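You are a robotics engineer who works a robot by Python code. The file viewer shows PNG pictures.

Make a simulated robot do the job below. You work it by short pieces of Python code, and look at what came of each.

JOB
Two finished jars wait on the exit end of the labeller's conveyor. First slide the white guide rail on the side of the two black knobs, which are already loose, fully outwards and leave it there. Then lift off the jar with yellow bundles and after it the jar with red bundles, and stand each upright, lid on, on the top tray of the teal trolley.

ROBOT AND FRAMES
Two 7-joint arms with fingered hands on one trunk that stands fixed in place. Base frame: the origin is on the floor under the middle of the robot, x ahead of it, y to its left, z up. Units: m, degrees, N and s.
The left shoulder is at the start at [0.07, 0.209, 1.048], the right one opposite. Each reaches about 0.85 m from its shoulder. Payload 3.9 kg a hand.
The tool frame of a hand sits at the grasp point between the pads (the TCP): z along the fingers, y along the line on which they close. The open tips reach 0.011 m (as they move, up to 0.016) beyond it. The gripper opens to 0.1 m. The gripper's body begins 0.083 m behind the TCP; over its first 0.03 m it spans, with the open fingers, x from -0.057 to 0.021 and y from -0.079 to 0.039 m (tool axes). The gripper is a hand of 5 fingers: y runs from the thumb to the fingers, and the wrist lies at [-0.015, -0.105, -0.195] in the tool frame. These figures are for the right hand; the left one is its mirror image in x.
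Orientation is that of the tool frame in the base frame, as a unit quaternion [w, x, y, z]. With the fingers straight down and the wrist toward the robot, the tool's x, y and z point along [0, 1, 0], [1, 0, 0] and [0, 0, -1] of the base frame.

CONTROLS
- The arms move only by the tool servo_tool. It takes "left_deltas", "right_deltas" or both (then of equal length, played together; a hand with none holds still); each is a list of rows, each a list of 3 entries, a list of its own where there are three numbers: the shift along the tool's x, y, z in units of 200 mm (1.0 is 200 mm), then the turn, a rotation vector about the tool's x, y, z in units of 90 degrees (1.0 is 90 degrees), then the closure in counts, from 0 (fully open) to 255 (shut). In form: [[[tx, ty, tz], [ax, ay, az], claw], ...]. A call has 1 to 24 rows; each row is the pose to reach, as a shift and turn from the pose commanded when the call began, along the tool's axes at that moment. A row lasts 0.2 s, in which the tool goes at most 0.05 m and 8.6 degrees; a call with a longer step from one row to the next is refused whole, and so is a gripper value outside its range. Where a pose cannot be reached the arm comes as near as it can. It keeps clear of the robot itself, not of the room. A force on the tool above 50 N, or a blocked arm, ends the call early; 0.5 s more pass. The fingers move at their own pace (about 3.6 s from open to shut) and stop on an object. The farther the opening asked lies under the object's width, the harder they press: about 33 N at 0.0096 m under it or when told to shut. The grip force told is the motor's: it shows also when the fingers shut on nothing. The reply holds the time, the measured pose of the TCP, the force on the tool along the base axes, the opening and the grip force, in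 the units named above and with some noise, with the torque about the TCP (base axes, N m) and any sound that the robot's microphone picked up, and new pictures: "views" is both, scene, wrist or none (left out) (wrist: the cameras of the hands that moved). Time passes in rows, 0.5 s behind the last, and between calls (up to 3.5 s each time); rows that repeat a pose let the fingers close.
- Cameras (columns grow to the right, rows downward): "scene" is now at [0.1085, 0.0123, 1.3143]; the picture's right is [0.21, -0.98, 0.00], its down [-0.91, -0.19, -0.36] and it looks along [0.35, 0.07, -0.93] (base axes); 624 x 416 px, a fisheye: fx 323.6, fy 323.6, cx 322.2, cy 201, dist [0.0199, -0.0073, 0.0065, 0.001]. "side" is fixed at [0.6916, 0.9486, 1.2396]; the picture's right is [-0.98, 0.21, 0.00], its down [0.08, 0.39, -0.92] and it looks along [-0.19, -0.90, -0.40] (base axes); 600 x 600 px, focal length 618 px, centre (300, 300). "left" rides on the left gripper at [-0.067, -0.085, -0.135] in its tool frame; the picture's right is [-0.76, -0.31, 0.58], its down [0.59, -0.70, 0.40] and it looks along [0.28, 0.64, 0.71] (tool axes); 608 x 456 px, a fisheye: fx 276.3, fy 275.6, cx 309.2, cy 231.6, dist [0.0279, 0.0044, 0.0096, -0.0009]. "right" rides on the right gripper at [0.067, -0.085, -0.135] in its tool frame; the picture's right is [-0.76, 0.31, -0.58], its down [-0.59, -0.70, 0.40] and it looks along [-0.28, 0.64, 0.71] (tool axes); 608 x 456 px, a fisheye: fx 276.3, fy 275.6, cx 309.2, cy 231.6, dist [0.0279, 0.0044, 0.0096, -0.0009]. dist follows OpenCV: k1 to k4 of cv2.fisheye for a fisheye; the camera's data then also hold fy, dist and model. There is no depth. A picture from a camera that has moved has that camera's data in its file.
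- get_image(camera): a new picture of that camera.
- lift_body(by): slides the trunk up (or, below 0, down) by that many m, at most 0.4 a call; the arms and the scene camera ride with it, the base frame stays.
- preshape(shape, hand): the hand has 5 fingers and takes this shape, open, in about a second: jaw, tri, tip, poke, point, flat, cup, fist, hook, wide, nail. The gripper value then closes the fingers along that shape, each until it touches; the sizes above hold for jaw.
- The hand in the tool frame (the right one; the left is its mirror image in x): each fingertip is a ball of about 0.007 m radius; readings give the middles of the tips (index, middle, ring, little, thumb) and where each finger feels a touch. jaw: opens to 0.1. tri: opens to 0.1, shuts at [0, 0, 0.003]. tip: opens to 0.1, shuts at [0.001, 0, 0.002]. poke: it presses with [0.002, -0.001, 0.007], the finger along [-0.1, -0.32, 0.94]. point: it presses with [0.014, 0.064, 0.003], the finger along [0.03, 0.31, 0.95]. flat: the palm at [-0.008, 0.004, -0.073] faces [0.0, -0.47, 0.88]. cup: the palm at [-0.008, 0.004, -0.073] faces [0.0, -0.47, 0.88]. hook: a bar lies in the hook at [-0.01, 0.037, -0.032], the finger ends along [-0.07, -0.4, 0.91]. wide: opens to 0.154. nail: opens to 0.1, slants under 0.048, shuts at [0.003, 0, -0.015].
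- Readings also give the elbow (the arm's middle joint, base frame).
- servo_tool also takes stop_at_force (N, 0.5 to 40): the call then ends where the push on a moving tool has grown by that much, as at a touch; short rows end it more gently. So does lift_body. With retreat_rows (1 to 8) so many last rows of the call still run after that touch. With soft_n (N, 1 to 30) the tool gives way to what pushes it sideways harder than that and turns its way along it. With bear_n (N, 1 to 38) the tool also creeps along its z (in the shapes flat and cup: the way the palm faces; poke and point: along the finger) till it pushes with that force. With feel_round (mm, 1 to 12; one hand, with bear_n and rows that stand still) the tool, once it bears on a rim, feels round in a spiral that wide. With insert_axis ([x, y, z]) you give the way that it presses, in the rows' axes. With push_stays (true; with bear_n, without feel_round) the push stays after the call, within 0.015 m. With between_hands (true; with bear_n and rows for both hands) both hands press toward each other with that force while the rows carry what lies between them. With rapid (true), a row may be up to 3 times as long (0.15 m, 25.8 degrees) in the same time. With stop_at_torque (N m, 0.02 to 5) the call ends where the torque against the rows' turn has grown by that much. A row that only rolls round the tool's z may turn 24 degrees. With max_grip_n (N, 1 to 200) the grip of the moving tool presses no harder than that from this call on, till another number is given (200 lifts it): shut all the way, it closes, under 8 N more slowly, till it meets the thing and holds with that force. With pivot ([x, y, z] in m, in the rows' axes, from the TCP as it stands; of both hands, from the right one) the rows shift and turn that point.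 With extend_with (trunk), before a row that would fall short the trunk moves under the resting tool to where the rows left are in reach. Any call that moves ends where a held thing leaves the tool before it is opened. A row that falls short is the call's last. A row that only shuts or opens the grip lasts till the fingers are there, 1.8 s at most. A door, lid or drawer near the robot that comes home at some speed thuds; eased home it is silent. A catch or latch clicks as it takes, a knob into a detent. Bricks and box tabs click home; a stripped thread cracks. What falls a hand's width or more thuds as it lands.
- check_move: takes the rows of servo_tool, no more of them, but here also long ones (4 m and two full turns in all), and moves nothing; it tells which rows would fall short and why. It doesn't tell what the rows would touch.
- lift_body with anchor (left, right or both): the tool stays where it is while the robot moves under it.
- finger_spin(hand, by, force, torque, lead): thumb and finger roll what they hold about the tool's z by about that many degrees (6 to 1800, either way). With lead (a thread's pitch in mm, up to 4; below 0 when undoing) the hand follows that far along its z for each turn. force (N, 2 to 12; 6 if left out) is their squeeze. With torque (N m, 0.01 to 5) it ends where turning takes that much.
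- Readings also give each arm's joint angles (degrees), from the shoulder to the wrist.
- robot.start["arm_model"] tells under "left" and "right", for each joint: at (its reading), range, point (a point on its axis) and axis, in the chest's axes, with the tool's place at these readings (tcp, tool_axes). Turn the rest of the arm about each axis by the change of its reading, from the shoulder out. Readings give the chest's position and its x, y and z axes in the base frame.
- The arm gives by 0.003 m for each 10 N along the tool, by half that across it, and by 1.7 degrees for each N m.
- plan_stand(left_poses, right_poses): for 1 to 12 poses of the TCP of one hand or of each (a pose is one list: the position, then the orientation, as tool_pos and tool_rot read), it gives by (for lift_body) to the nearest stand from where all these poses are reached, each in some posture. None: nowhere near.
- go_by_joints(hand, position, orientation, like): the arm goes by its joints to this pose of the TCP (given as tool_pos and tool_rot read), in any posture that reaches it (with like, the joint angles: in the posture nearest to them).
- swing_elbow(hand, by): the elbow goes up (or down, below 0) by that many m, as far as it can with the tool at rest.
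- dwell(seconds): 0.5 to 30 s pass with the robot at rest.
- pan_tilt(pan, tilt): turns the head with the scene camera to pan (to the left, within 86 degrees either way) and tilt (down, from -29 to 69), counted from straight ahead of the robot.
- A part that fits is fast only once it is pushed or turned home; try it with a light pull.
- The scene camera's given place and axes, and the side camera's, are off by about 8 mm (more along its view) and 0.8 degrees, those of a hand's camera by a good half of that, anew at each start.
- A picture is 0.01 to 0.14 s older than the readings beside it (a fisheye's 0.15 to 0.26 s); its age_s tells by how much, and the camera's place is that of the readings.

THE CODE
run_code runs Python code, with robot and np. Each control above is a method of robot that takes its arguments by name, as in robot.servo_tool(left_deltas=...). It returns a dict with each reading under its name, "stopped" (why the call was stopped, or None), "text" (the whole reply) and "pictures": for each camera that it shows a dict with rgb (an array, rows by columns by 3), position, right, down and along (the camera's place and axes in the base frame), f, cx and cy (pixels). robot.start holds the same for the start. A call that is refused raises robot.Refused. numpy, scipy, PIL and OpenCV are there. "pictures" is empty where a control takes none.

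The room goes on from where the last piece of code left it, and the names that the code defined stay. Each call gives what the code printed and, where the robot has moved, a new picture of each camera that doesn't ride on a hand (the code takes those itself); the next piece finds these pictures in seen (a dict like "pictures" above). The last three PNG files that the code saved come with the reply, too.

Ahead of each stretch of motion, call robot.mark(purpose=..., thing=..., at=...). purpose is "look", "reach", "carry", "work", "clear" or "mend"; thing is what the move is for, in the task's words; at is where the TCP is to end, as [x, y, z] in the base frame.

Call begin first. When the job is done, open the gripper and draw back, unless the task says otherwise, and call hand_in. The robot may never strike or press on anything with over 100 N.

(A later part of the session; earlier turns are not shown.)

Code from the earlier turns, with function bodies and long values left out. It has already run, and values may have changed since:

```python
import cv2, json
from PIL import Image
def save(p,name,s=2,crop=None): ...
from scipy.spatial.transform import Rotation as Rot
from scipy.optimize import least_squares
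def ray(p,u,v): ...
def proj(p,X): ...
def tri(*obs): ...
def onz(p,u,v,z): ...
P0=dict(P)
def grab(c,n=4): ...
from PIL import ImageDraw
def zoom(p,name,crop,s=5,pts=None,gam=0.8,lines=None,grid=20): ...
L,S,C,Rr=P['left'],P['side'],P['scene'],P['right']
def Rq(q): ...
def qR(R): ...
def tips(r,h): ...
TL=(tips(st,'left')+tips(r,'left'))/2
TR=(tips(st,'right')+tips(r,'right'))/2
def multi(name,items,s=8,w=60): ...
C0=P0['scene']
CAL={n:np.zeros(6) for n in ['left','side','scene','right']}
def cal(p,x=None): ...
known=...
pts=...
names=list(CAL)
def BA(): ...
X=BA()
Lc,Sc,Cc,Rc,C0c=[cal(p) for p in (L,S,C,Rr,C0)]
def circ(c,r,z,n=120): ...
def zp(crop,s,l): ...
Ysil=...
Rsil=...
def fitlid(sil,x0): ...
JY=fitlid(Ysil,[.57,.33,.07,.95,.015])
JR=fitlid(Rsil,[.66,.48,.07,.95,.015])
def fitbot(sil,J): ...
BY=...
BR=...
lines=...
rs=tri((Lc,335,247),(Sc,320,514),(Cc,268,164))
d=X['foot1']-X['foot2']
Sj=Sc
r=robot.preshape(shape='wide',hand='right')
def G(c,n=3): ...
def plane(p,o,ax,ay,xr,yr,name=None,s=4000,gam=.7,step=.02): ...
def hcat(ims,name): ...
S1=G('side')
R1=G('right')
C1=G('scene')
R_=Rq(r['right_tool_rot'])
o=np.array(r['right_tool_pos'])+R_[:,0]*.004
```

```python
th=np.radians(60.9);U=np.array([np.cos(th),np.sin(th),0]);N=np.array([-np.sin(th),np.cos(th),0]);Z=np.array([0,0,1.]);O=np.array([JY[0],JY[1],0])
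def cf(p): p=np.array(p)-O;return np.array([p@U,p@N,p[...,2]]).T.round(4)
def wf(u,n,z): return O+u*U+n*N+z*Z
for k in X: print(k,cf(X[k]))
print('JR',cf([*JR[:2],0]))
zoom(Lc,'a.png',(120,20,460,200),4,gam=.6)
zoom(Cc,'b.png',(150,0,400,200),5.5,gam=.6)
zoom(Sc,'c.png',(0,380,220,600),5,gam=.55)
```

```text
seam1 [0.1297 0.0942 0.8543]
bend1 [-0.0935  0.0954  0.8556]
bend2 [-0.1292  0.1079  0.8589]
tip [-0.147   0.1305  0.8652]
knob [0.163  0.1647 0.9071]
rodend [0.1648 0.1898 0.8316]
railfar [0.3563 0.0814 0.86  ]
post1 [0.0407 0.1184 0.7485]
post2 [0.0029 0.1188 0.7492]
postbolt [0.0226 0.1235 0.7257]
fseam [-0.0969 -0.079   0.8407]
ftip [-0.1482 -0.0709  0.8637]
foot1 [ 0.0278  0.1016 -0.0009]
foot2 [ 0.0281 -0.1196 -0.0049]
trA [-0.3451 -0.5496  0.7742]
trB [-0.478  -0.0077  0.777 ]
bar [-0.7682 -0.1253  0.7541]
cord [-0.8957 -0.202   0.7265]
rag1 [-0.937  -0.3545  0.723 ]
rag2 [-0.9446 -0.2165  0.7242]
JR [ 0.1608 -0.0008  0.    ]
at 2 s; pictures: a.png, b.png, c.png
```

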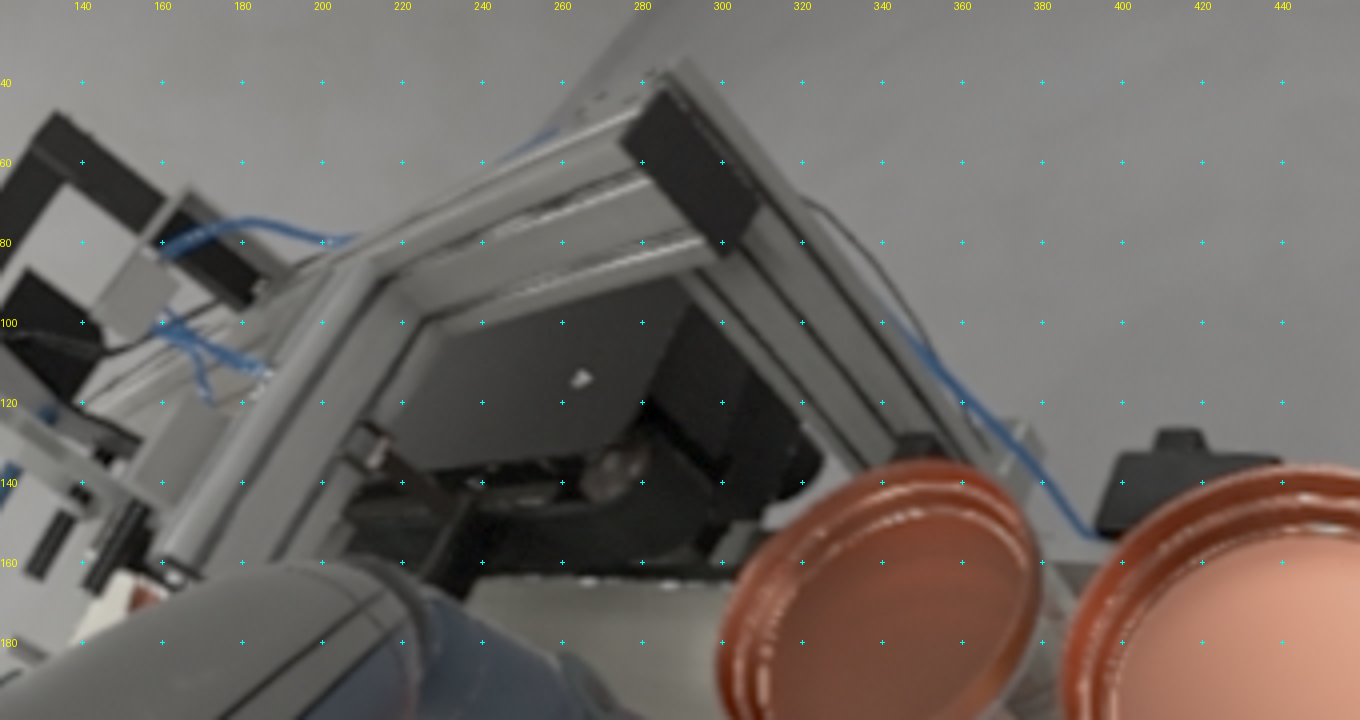

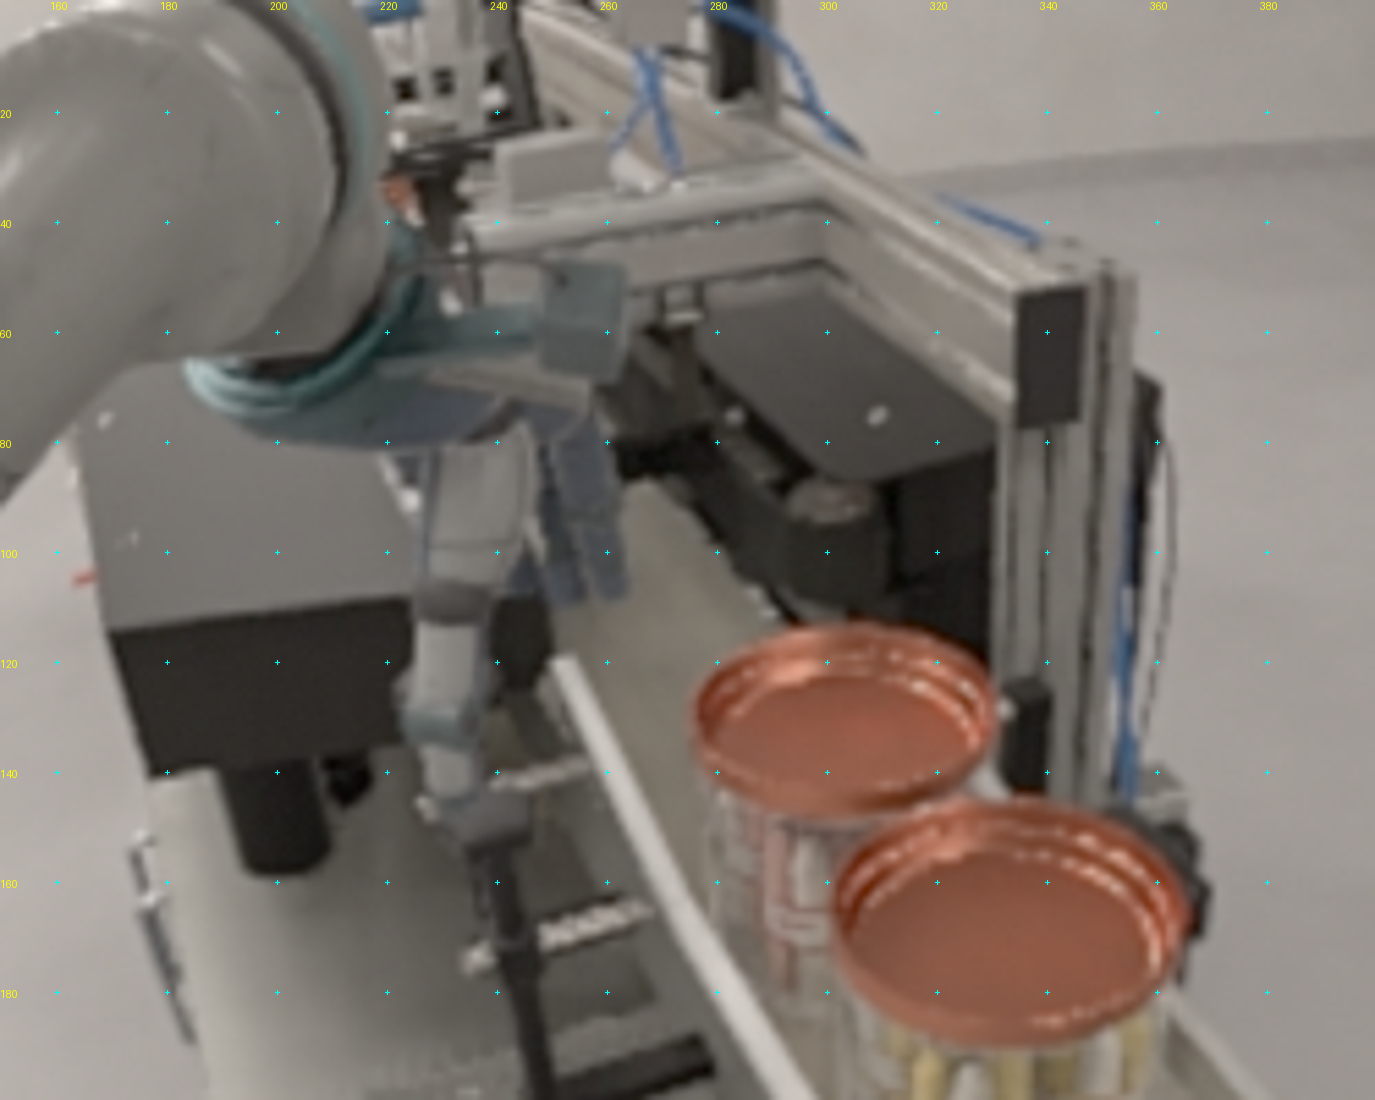

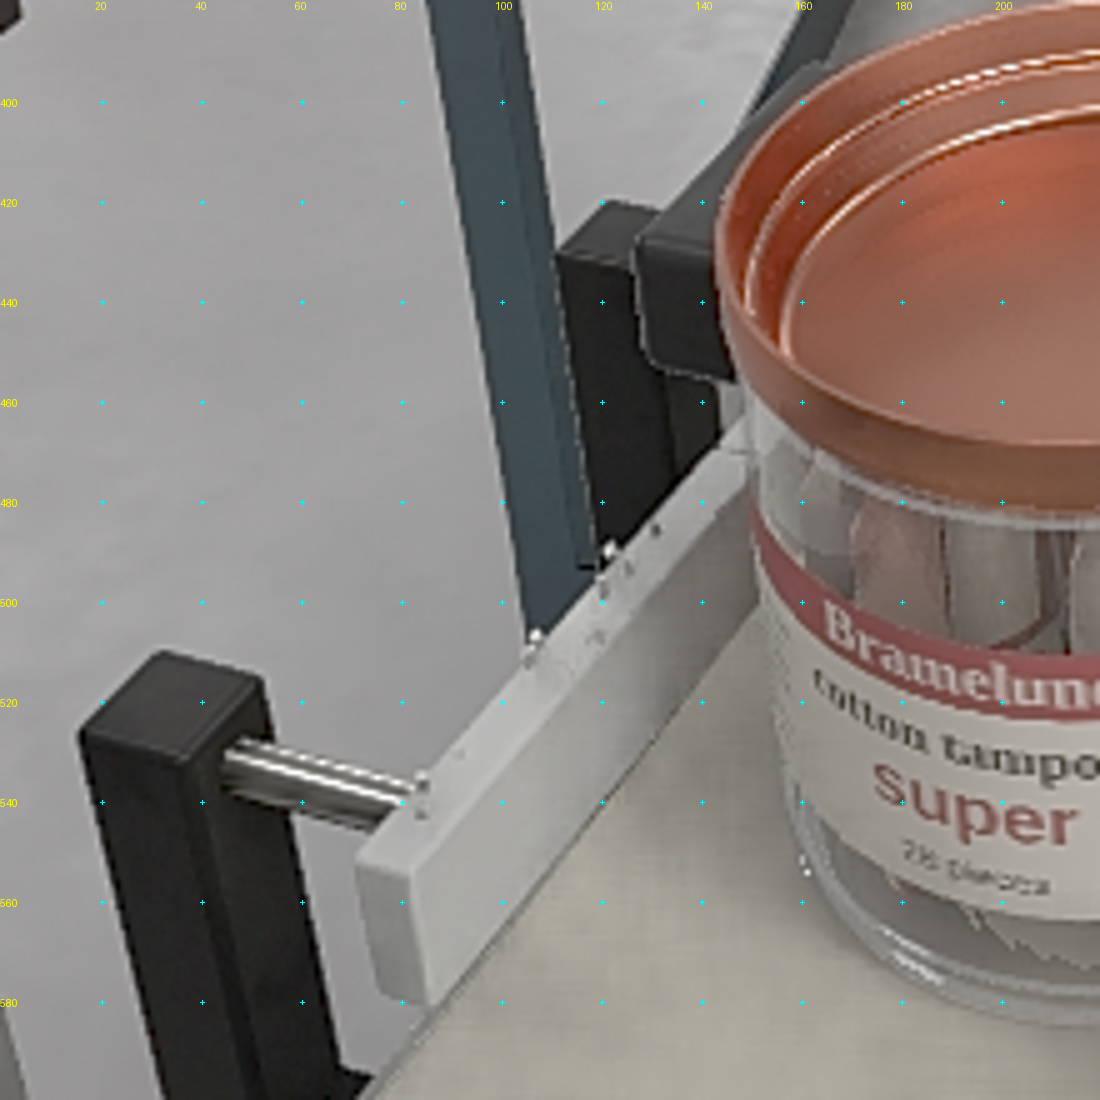

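```python
def T(n,*o): x=tri(*o);print(n,x,cf(x[0]))
T('sensor +u far top',(Sc,127,428),(Lc,399,133),(Rc,173,101))
T('sensor -u far top',(Sc,162,392),(Lc,440,134),(Rc,171,127))
T('frame end top',(Lc,274.5,55),(Cc,334,53))
T('frame end bottom',(Lc,301,84),(Cc,334,77.5))
T('cross beam',(Lc,212,88),(Cc,299,34))
T('black box corner',(Lc,281,120),(Cc,312,86))
T('endbar near',(Lc,537,296),(Cc,331,259),(Rc,31,240))
T('endbar far',(Lc,555,188),(Cc,399,233),(Rc,140,243))
print('knob2',cf(onz(Sc,352,582,.907)))
print('block',cf(onz(Sc,382,528,.8312)),cf(onz(Sc,408,534,.8312)),'rodstart',cf(onz(Sc,320,514,.8312)))
print('rail edges',cf(onz(Sc,323,469,.8545)),cf(onz(Sc,334,471,.8545)),cf(onz(Lc,347,242,.8545)),cf(onz(Lc,344,249,.8545)))
print('tray floor',[onz(C0c,458,46,z) for z in(.72,.725,.73)])
print('tray far corner',onz(Sc,181,180,.775),[onz(Sc,182,197,z) for z in(.715,.72,.725,.73)])
AM=robot.start['arm_model']
def fk(h,q,cz=1.0477,full=False):
    m=AM[h];R=np.eye(3);t=np.zeros(3);ps=[];ax=[]
    for i in range(7):
        a=np.array(m['axis'][i]);a=a/np.linalg.norm(a);p=np.array(m['point'][i])
        ps.append(R@p+t);ax.append(R@a)
        ang=np.radians(q[i]-m['at'][i]);K=np.array([[0,-a[2],a[1]],[a[2],0,-a[0]],[-a[1],a[0],0]])
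        Ri=np.eye(3)+np.sin(ang)*K+(1-np.cos(ang))*K@K
        t=t+R@(p-Ri@p);R=R@Ri
    c=np.array([0.0008,0.0002,cz]);A=np.array(m['tool_axes']).T;u_,_,v_=np.linalg.svd(A)
    pos=R@np.array(m['tcp'])+t+c;Ro=R@u_@v_
    if full:return pos,Ro,np.array(ps)+c,np.array(ax)
    return pos,Ro
def ik(h,pos,R,q0,cz=1.0477,it=60):
    q=np.array(q0,float);rg=np.array(AM[h]['range'])
    for _ in range(it):
        p,Ro,ps,ax=fk(h,q,cz,True)
        e=np.r_[pos-p,.2*Rot.from_matrix(R@Ro.T).as_rotvec()]
        if np.linalg.norm(e)<2e-4:break
        J=np.r_[np.cross(ax,p-ps).T,.2*ax.T]
        w=np.clip(np.minimum(q-rg[:,0],rg[:,1]-q)/15,.05,1)
        Jw=J*w
        dq=w*(Jw.T@np.linalg.solve(Jw@Jw.T+1e-4*np.eye(6),e));dq=np.degrees(dq);dq*=min(1,15/np.abs(dq).max())
        q=np.clip(q+dq,rg[:,0],rg[:,1])
    return q,np.linalg.norm(e),ps
import inspect
print([m for m in dir(robot) if not m.startswith('_')])
```

```text
sensor +u far top (array([0.7622, 0.3714, 0.8469]), [0.0002, 0.0004, 0.0003]) [ 0.1192 -0.1319  0.8469]
sensor -u far top (array([0.725 , 0.3059, 0.8484]), [0.0012, 0.0029, 0.0031]) [ 0.0438 -0.1313  0.8484]
frame end top (array([0.8183, 0.4817, 1.066 ]), [0.0002, 0.0002]) [ 0.2428 -0.1273  1.066 ]
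frame end bottom (array([0.8235, 0.4831, 0.9929]), [0.0002, 0.0002]) [ 0.2466 -0.1312  0.9929]
cross beam (array([0.9441, 0.6969, 1.0555]), [0.0006, 0.0006]) [ 0.492  -0.1326  1.0555]
black box corner (array([0.8645, 0.5878, 0.9245]), [0.0003, 0.0003]) [ 0.358  -0.1161  0.9245]
endbar near (array([0.4507, 0.2382, 0.7983]), [0.0026, 0.0019, 0.0022]) [-0.1487  0.0755  0.7983]
endbar far (array([0.5981, 0.1557, 0.7932]), [0.0032, 0.0014, 0.0026]) [-0.1491 -0.0934  0.7932]
knob2 [0.2976 0.1524 0.907 ]
block [0.1646 0.1535 0.8312] [0.1648 0.1768 0.8312] rodstart [0.1645 0.0957 0.8312]
rail edges [0.13   0.0887 0.8545] [0.1297 0.0995 0.8545] [0.1299 0.0884 0.8545] [0.13   0.1004 0.8545]
tray floor [array([ 0.8905, -0.2431,  0.72  ]), array([ 0.8839, -0.2411,  0.725 ]), array([ 0.8774, -0.239 ,  0.73  ])]
tray far corner [ 0.6542 -1.1294  0.775 ] [array([ 0.6547, -1.1391,  0.715 ]), array([ 0.6551, -1.1193,  0.72  ]), array([ 0.6555, -1.0995,  0.725 ]), array([ 0.6559, -1.0797,  0.73  ])]
['Refused', 'start']
at 2 s; pictures: none, as the robot has not moved
```

```python
from scipy.spatial.transform import Slerp
CMD={h:(np.array(r[h+'_tool_pos']),Rq(r[h+'_tool_rot'])) for h in('left','right')}
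def rows(h,poses,claw,base=None):
    p0,R0=base or CMD[h];o=[]
    cl=np.broadcast_to(claw,len(poses))
    for (p,R),c in zip(poses,cl):
        o.append([(R0.T@(p-p0)/.2).tolist(),(Rot.from_matrix(R0.T@R).as_rotvec()/(np.pi/2)).tolist(),int(c)])
    return o
def steps(h,poses,base=None):
    ps=[base or CMD[h]]+list(poses)
    return (round(max(np.linalg.norm(a[0]-b[0]) for a,b in zip(ps,ps[1:])),4),round(max(np.degrees(Rot.from_matrix(a[1].T@b[1]).magnitude()) for a,b in zip(ps,ps[1:])),2))
def ease(n,a=.25):
    t=np.linspace(0,1,1001);v=np.minimum(1,np.minimum(t,1-t)/a+.05);s=np.cumsum(v);s=(s-s[0])/(s[-1]-s[0])
    return np.interp(np.arange(1,n+1)/n,t,s)
def bez(cp,s):
    t=np.linspace(0,1,400);Q=[np.array(c,float)[None] for c in cp]
    while len(Q)>1:Q=[a*(1-t[:,None])+b*t[:,None] for a,b in zip(Q,Q[1:])]
    Q=Q[0];l=np.r_[0,np.cumsum(np.linalg.norm(np.diff(Q,axis=0),axis=1))]
    if l[-1]<1e-9:return np.repeat(Q[:1],len(s),0)
    return np.stack([np.interp(s,l/l[-1],Q[:,i]) for i in range(Q.shape[1])],1)
def path(a,b,n,via=(),rend=1.,rstart=0.):
    s=ease(n);ps=bez([a[0],*via,b[0]],s);sl=Slerp([0,1],Rot.from_matrix([a[1],b[1]]))
    return [(p,sl(np.clip((x-rstart)/(rend-rstart),0,1)).as_matrix()) for p,x in zip(ps,s)]
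def meas(h): return np.array(r[h+'_tool_pos']),Rq(r[h+'_tool_rot'])
def rep(hs):
    print('t',r['t'],'stopped',r['stopped'],'chest',r['chest position'])
    for h in hs:
        p,R=meas(h);print(h,p,'err mm',((p-CMD[h][0])*1000).round(1),'deg',np.degrees(Rot.from_matrix(R@CMD[h][1].T).as_rotvec()).round(2))
    for l in r['text'].split('\n'):
        k=l.split(':')[0]
        if k in('t','chest position','chest axes','head pan, tilt','trunk travel left (down, up)') or k.endswith(('tool_pos','tool_rot')):continue
        if k.startswith(('left','right')) and not k.startswith(tuple(hs)):continue
        print('  ',l)
def go(left=None,right=None,cl=0,cr=0,**kw):
    global r
    a={}
    if left:a['left_deltas']=rows('left',left,cl)
    if right:a['right_deltas']=rows('right',right,cr)
    r=robot.servo_tool(**a,**kw)
    if left:CMD['left']=left[-1]
    if right:CMD['right']=right[-1]
    rep([h for h,v in(('left',left),('right',right)) if v])
def chk(left=None,right=None):
    a={}
    if left:a['left_deltas']=rows('left',left,0)
    if right:a['right_deltas']=rows('right',right,0)
    print(robot.check_move(**a)['text'])
def sim(h,poses,q=None,cz=None,pr=True):
    q=r[h+'_joint angles'] if q is None else q;cz=cz or r['chest position'][2];em=0
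    for p,R in poses:q,e,ps=ik(h,p,R,q,cz);em=max(e,em)
    if pr:print(h,'q',q.round(0),'maxerr',round(em,4),'elbow',ps[3].round(3),'wrist',ps[5].round(3))
    return q
def frame(y,z): return np.stack([np.cross(y,z),y,z],1)
tl=np.radians(15)
Rrail=frame(-N*np.cos(tl)+Z*np.sin(tl),-Z*np.cos(tl)-N*np.sin(tl))
Prail=wf(.063,.0947,.841);Ph=Prail+Z*.05+N*.006
pa=path(CMD['left'],(Ph,Rrail),13,via=[Ph+Z*.11+N*.025],rend=.85)
print(steps('left',pa));sim('left',pa+[(Prail,Rrail),(Prail+N*.06,Rrail)])
chk(left=pa+[(Prail,Rrail),(Prail+N*.06,Rrail)])
```

```text
(np.float64(0.0209), np.float64(6.32))
left q [138. 112.  48. 100. -54. -65. -26.] maxerr 0.0002 elbow [0.028 0.485 0.97 ] wrist [0.359 0.549 1.002]
every row is in reach
left fingertips at the last pose, as now bent (base frame): [[0.528, 0.432, 0.855], [0.539, 0.445, 0.852], [0.547, 0.46, 0.856], [0.546, 0.477, 0.875], [0.436, 0.489, 0.823]]
at 2 s; pictures: scene, side
```

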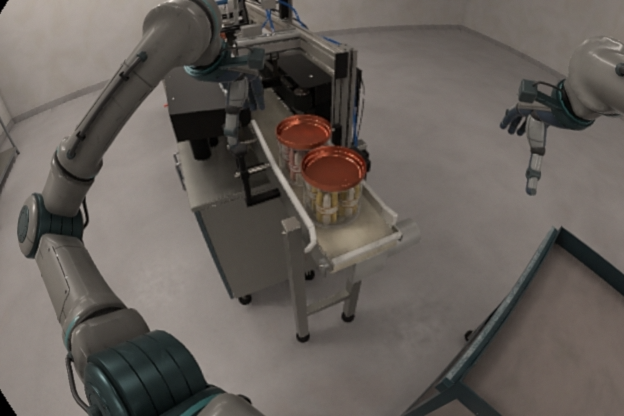

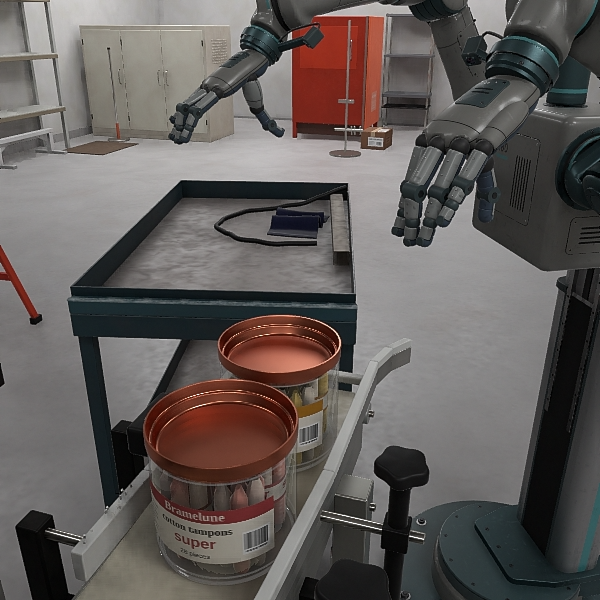

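```python
robot.mark(purpose='reach',thing='white guide rail',at=Prail.round(4).tolist())
go(left=pa,cl=166)
S1=G('side');L1=G('left');C1=G('scene')
rl=[[wf(-.0935,n,.855),wf(0,n,.855),wf(.06,n,.855),wf(.13,n,.855)] for n in(.0888,.1005)]
zoom(S1,'a.png',(200,200,600,600),3,pts=tips(r,'left'),lines=rl,grid=0)
zoom(L1,'b.png',(100,50,608,456),2.5,pts=tips(r,'left'),lines=rl+lines[:2],grid=0)
```

```text
t 5.3 stopped None chest [0.0007, 0.0002, 1.0477]
left [0.5336 0.4365 0.8896] err mm [ 2.   1.  -1.4] deg [0.02 0.06 0.19]
   left_contact_force: [-0.1, 0.4, -0.5]
   left_moment: [-0.04, -0.01, 0.02]
   left_width: 0.0329
   left_grasp_force: 0.1
   left_shape: jaw
   left_fingertips: [[-0.0059, 0.0244, 0.0042], [0.011, 0.024, 0.0037], [0.0273, 0.0253, 0.0011], [0.0425, 0.027, -0.011], [-0.0008, -0.0243, 0.0027]]
   left_joint angles: [138.6, 98.3, 47.0, 96.7, -50.8, -59.9, -21.2]
   left_elbow: [0.0707, 0.4967, 1.0204]
   left joints allow a turn about the tool's z of: [210.0, -130.0]
at 5 s; pictures: scene, side, a.png, b.png
```

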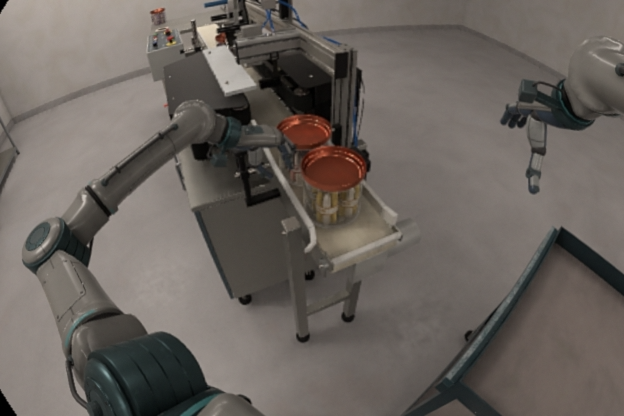

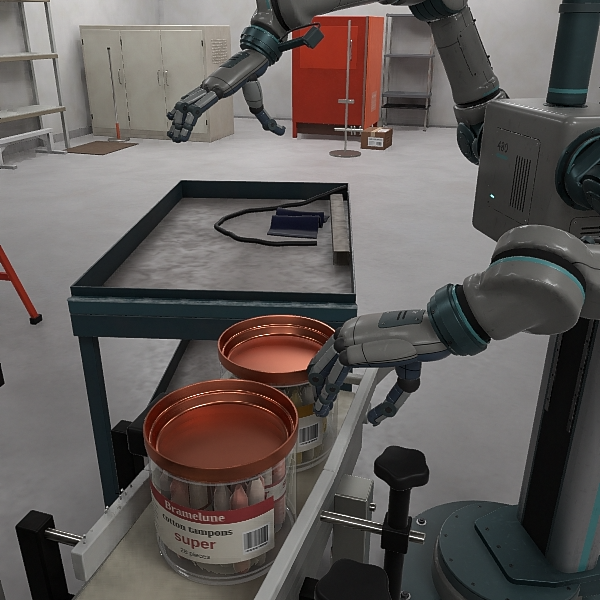

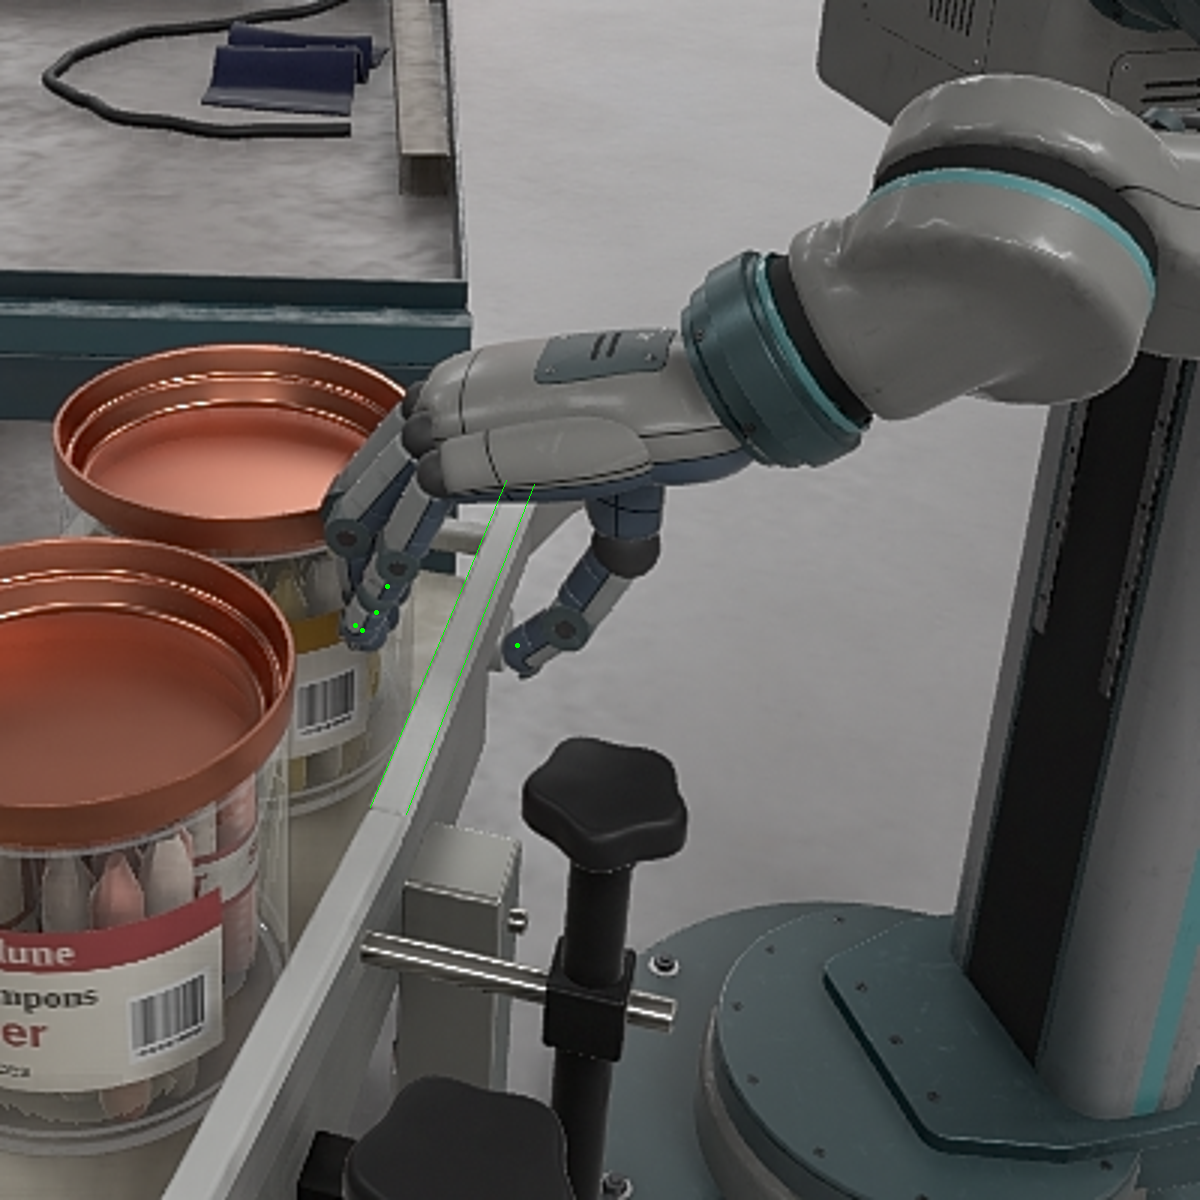

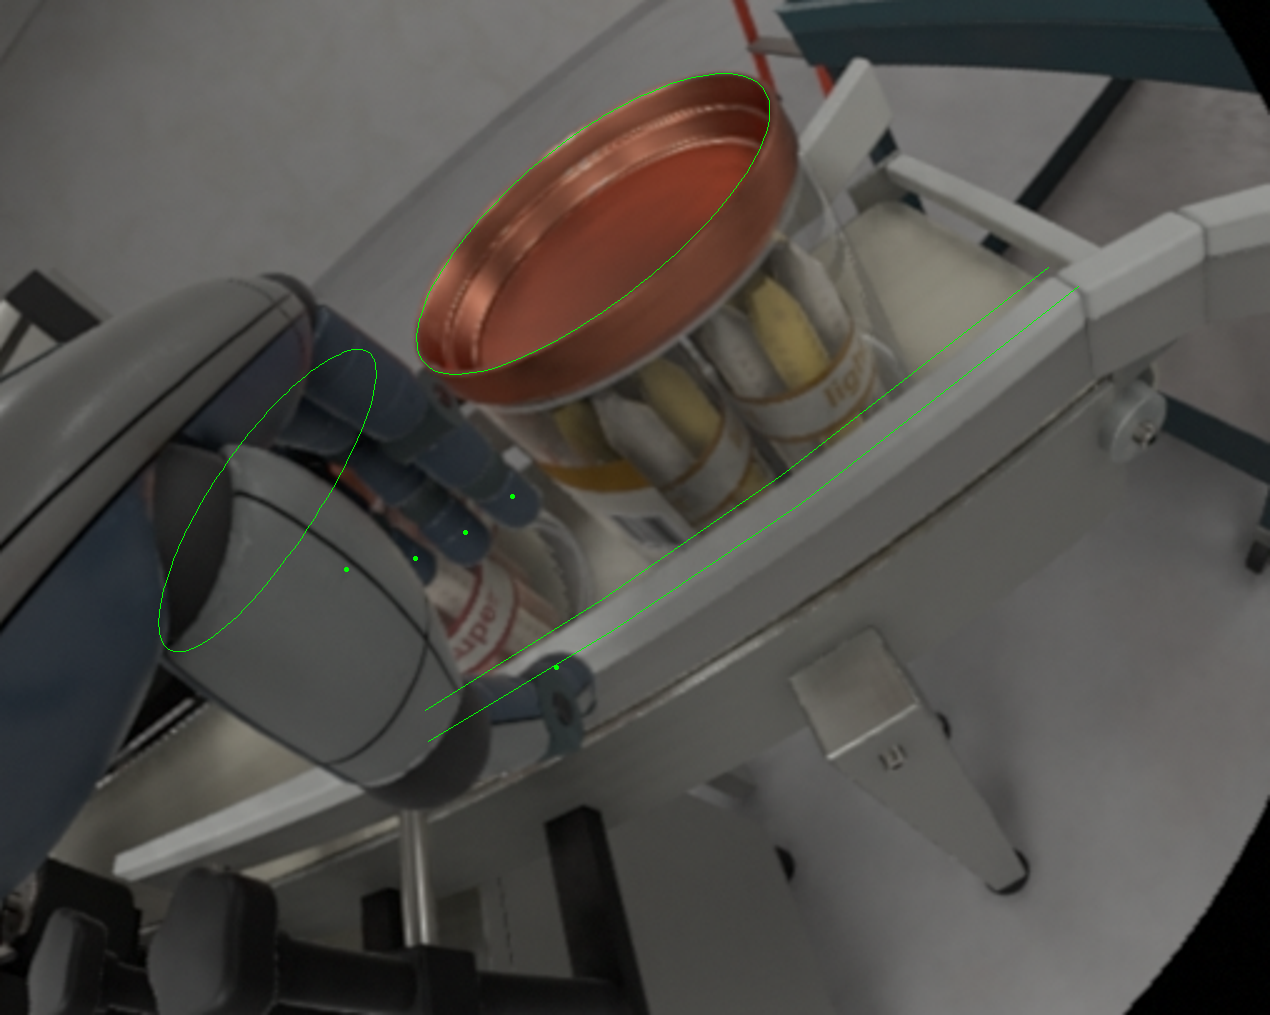

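```python
pa=path(CMD['left'],(Prail,Rrail),5)
go(left=pa+[pa[-1]],cl=[166,166,175,180,190,255],max_grip_n=20)
S1=G('side');L1=G('left')
zoom(S1,'a.png',(200,250,600,600),3,pts=tips(r,'left'),lines=rl,grid=0)
print(cf(tips(r,'left')))
```

```text
t 8.6 stopped None chest [0.0013, 0.0003, 1.0477]
left [0.537  0.4321 0.8402] err mm [ 0.1 -0.4 -0.8] deg [ 0.18  0.52 -0.13]
   left_contact_force: [1.4, -1.7, -0.1]
   left_moment: [0.16, 0.32, -0.25]
   left_width: 0.0089
   left_grasp_force: 19.8
   left_shape: jaw
   left_fingertips: [[-0.0057, 0.011, 0.0025], [0.0111, 0.0092, 0.0021], [0.0285, 0.011, 0.0004], [0.0424, 0.0142, -0.0112], [-0.0004, -0.0097, 0.0018]]
   left_touch: [[-0.0078, 0.01, -0.0143], [0.0114, 0.0069, -0.0028], [0.0279, 0.0065, -0.0031], [0.0423, 0.01, -0.0136], [-0.0002, -0.0058, 0.0025]]
   left_joint angles: [136.2, 96.6, 40.7, 95.6, -49.5, -51.3, -29.0]
   left_elbow: [0.0741, 0.4963, 1.0226]
   left joints allow a turn about the tool's z of: [210.0, -190.0]
[[0.0569 0.0831 0.8405]
 [0.0738 0.0849 0.8404]
 [0.0912 0.0836 0.8425]
 [0.1051 0.0833 0.8545]
 [0.0623 0.1033 0.836 ]]
at 9 s; pictures: scene, side, a.png
```

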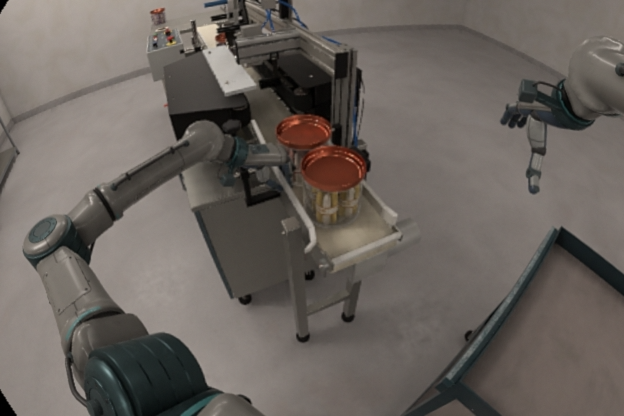

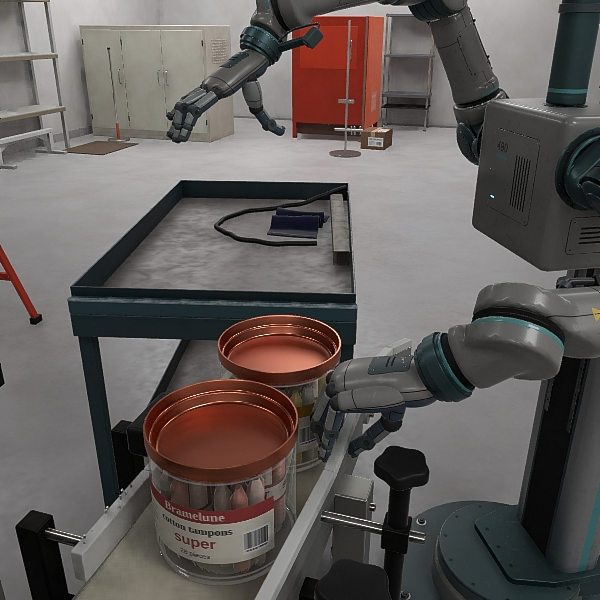

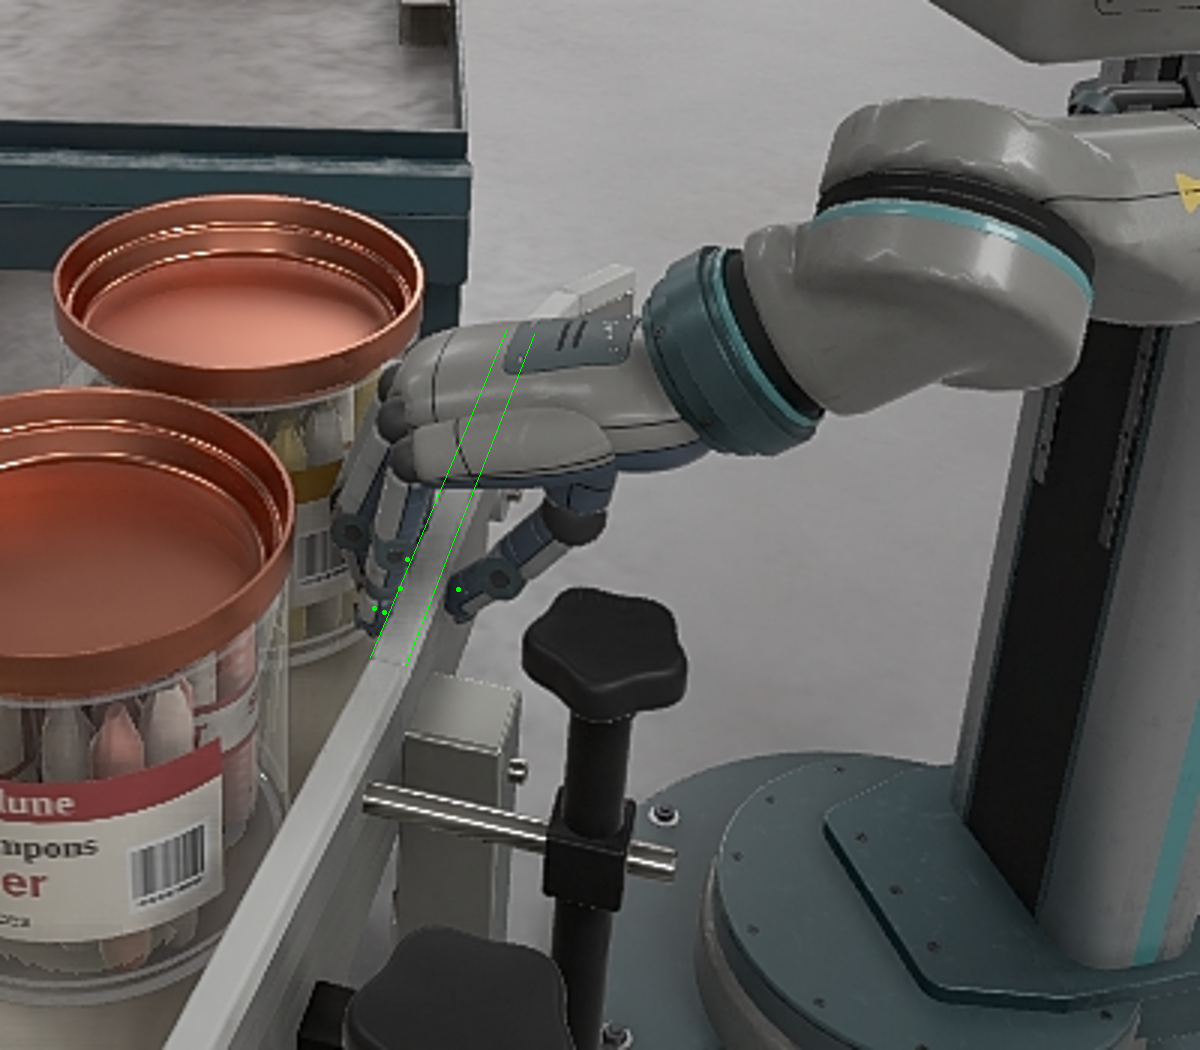

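```python
robot.mark(purpose='work',thing='white guide rail',at=(Prail+N*.055).round(4).tolist())
pa=[(Prail+N*d,Rrail) for d in np.arange(1,17)*.004]
go(left=pa,cl=255,stop_at_force=18)
S1=G('side');L1=G('left')
zoom(S1,'a.png',(200,250,600,600),3,pts=tips(r,'left'),lines=rl,grid=20)
zoom(L1,'b.png',(100,50,608,456),2.5,pts=tips(r,'left'),lines=rl+lines[:2],grid=0)
print(cf(tips(r,'left')),cf(meas('left')[0]))
```

```text
t 11.1 stopped stopped in row 10 (left hand): the force on the tool changed by as much as was asked; the commanded pose now lies on the row's line, as far along as the tool got chest [0.0022, -0.0004, 1.0483]
left [0.5127 0.447  0.8412] err mm [ 31.7 -16.7   0.2] deg [ 0.24  0.73 -0.81]
   left_contact_force: [6.5, -2.8, -2.5]
   left_moment: [0.15, 0.38, -0.28]
   left_width: 0.0074
   left_grasp_force: 19.4
   left_shape: jaw
   left_fingertips: [[-0.0077, 0.0156, 0.0046], [0.0124, 0.011, 0.0037], [0.0271, 0.0128, 0.0027], [0.0433, 0.0156, -0.0107], [0.0, -0.0075, 0.0016]]
   left_touch: [[-0.0068, 0.0119, -0.0119], [0.0128, 0.0092, -0.0011], [0.0274, 0.009, -0.0009], [0.0437, 0.0122, -0.013], [0.0006, -0.0037, 0.0016]]
   left_joint angles: [135.8, 103.0, 45.1, 97.4, -51.0, -58.0, -28.1]
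   left_elbow: [0.0523, 0.4947, 1.003]
   left joints allow a turn about the tool's z of: [210.0, -130.0]
   stopped in row 10 (left hand): the force on the tool changed by as much as was asked; the commanded pose now lies on the row's line, as far along as the tool got
[[0.0559 0.1067 0.8406]
 [0.0761 0.1111 0.8403]
 [0.0908 0.1094 0.8417]
 [0.107  0.1098 0.8553]
 [0.064  0.1297 0.8378]] [0.0639 0.1229 0.8412]
at 11 s; pictures: scene, side, a.png, b.png
```

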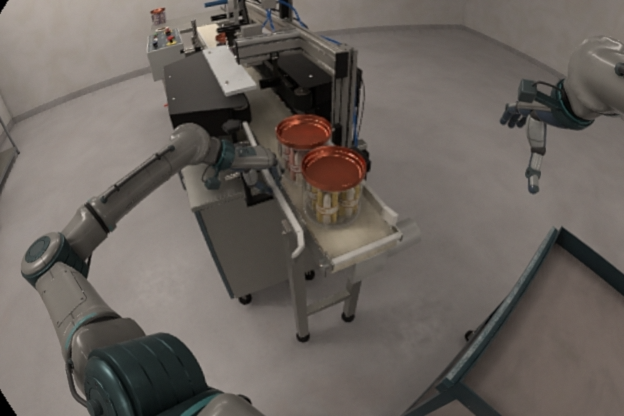

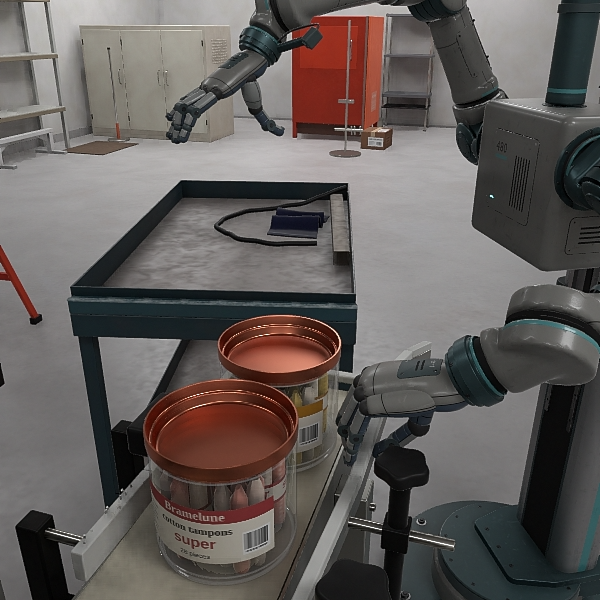

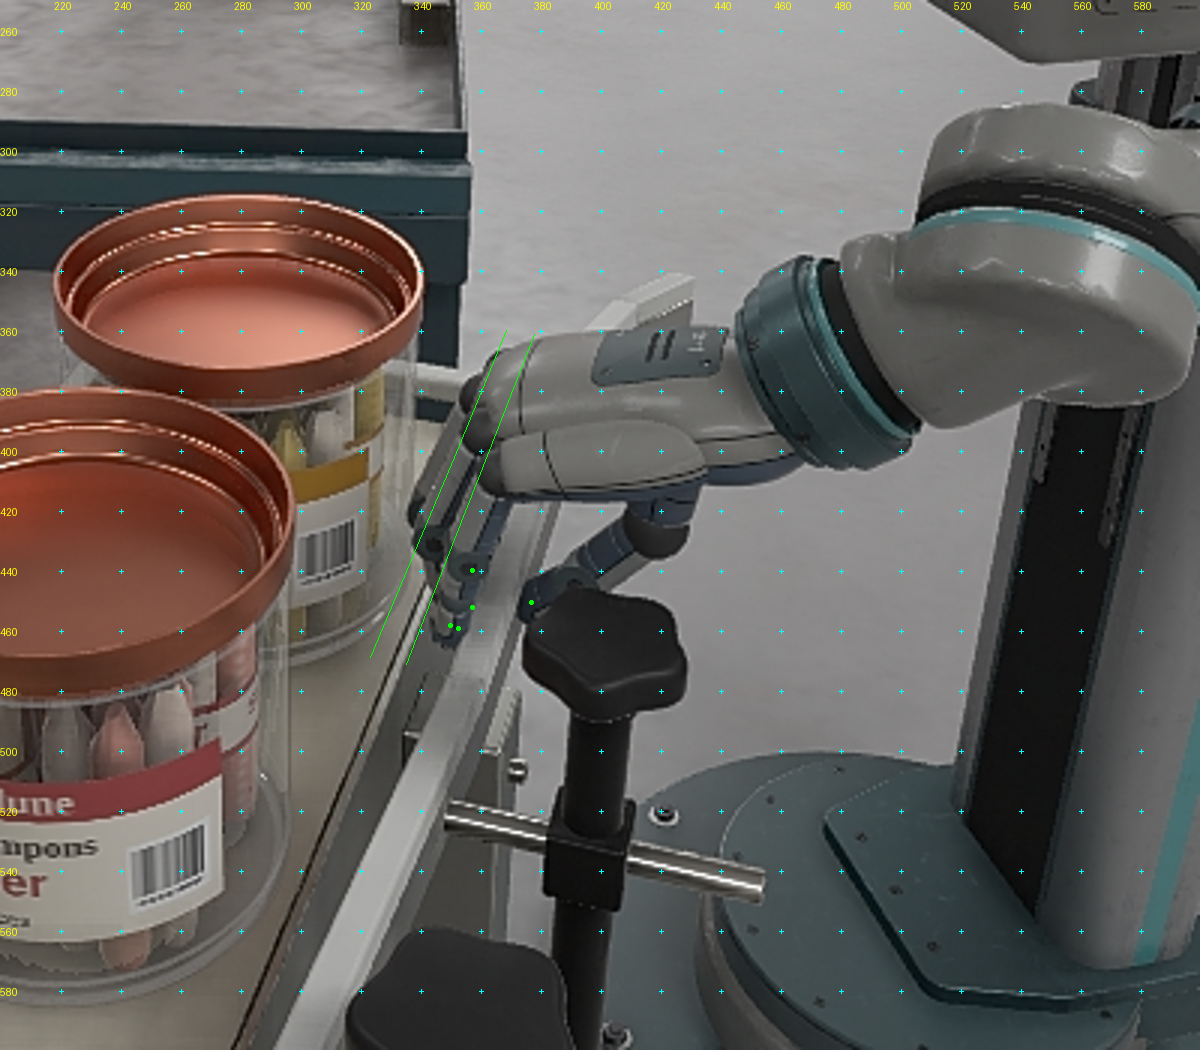

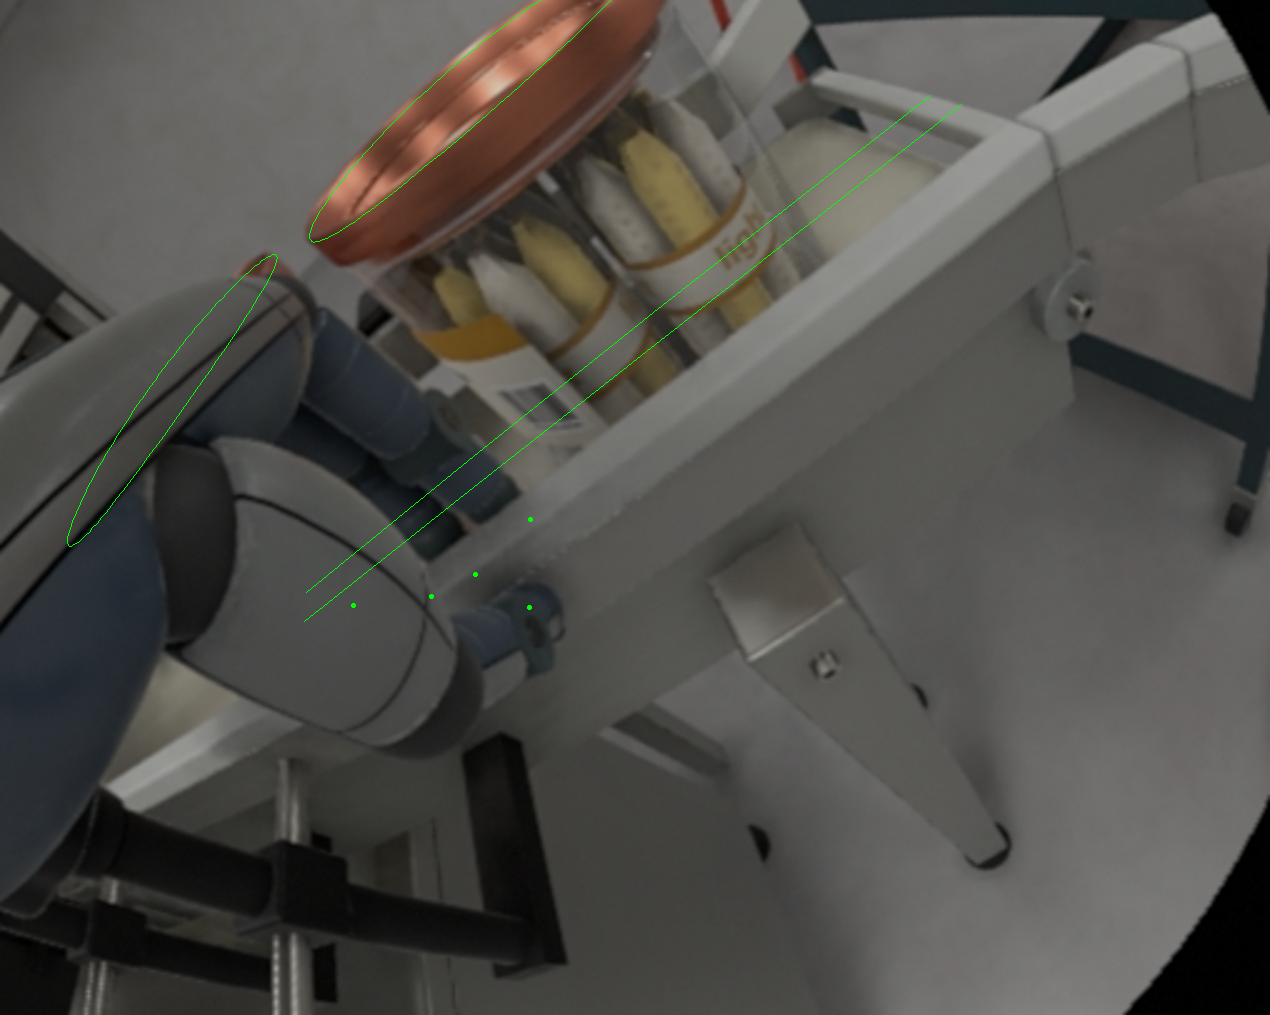

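```python
print('rod end before',cf(onz(Sc,423,537,.8316)),'now',cf(onz(S1,453.5,544,.8316)))
CMD['left']=(Prail+N*((meas('left')[0]-Prail)@N),Rrail)
p0=CMD['left'][0]
pa=[(p0+N*d,Rrail) for d in np.arange(1,11)*.003]
go(left=pa,cl=255,stop_at_force=20)
S2=G('side')
zoom(S1,'a.png',(330,490,470,570),6,grid=10);zoom(S2,'b.png',(330,490,470,570),6,grid=10)
print(cf(tips(r,'left')),cf(meas('left')[0]))
```

```text
rod end before [0.1648 0.19   0.8316] now [0.1649 0.2164 0.8316]
t 12.7 stopped stopped in row 5 (left hand): the force on the tool changed by as much as was asked; the commanded pose now lies on the row's line, as far along as the tool got chest [0.0026, -0.0014, 1.0473]
left [0.5102 0.4468 0.8425] err mm [ 24.1 -14.    1.5] deg [ 0.2   0.32 -0.63]
   left_contact_force: [11.4, -5.5, -3.1]
   left_moment: [0.07, 0.19, -0.33]
   left_width: 0.0077
   left_grasp_force: 19.8
   left_shape: jaw
   left_fingertips: [[-0.0063, 0.0155, 0.0042], [0.0122, 0.0145, 0.0053], [0.0292, 0.0157, 0.0028], [0.0433, 0.017, -0.011], [0.0006, -0.0055, 0.0008]]
   left_touch: [[-0.0085, 0.0145, -0.0102], [0.0124, 0.0092, 0.0017], [0.0292, 0.0094, 0.0019], [0.0433, 0.014, -0.0098], [0.0001, -0.0013, 0.0016]]
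   left_joint angles: [135.6, 104.0, 46.0, 98.0, -51.4, -58.3, -28.0]
   left_elbow: [0.0525, 0.493, 0.9975]
   left joints allow a turn about the tool's z of: [210.0, -130.0]
   stopped in row 5 (left hand): the force on the tool changed by as much as was asked; the commanded pose now lies on the row's line, as far along as the tool got
[[0.056  0.109  0.8423]
 [0.0745 0.1094 0.841 ]
 [0.0915 0.1087 0.8438]
 [0.1056 0.1108 0.8574]
 [0.0631 0.1301 0.8403]] [0.0625 0.1249 0.8425]
at 13 s; pictures: scene, side, a.png, b.png
```

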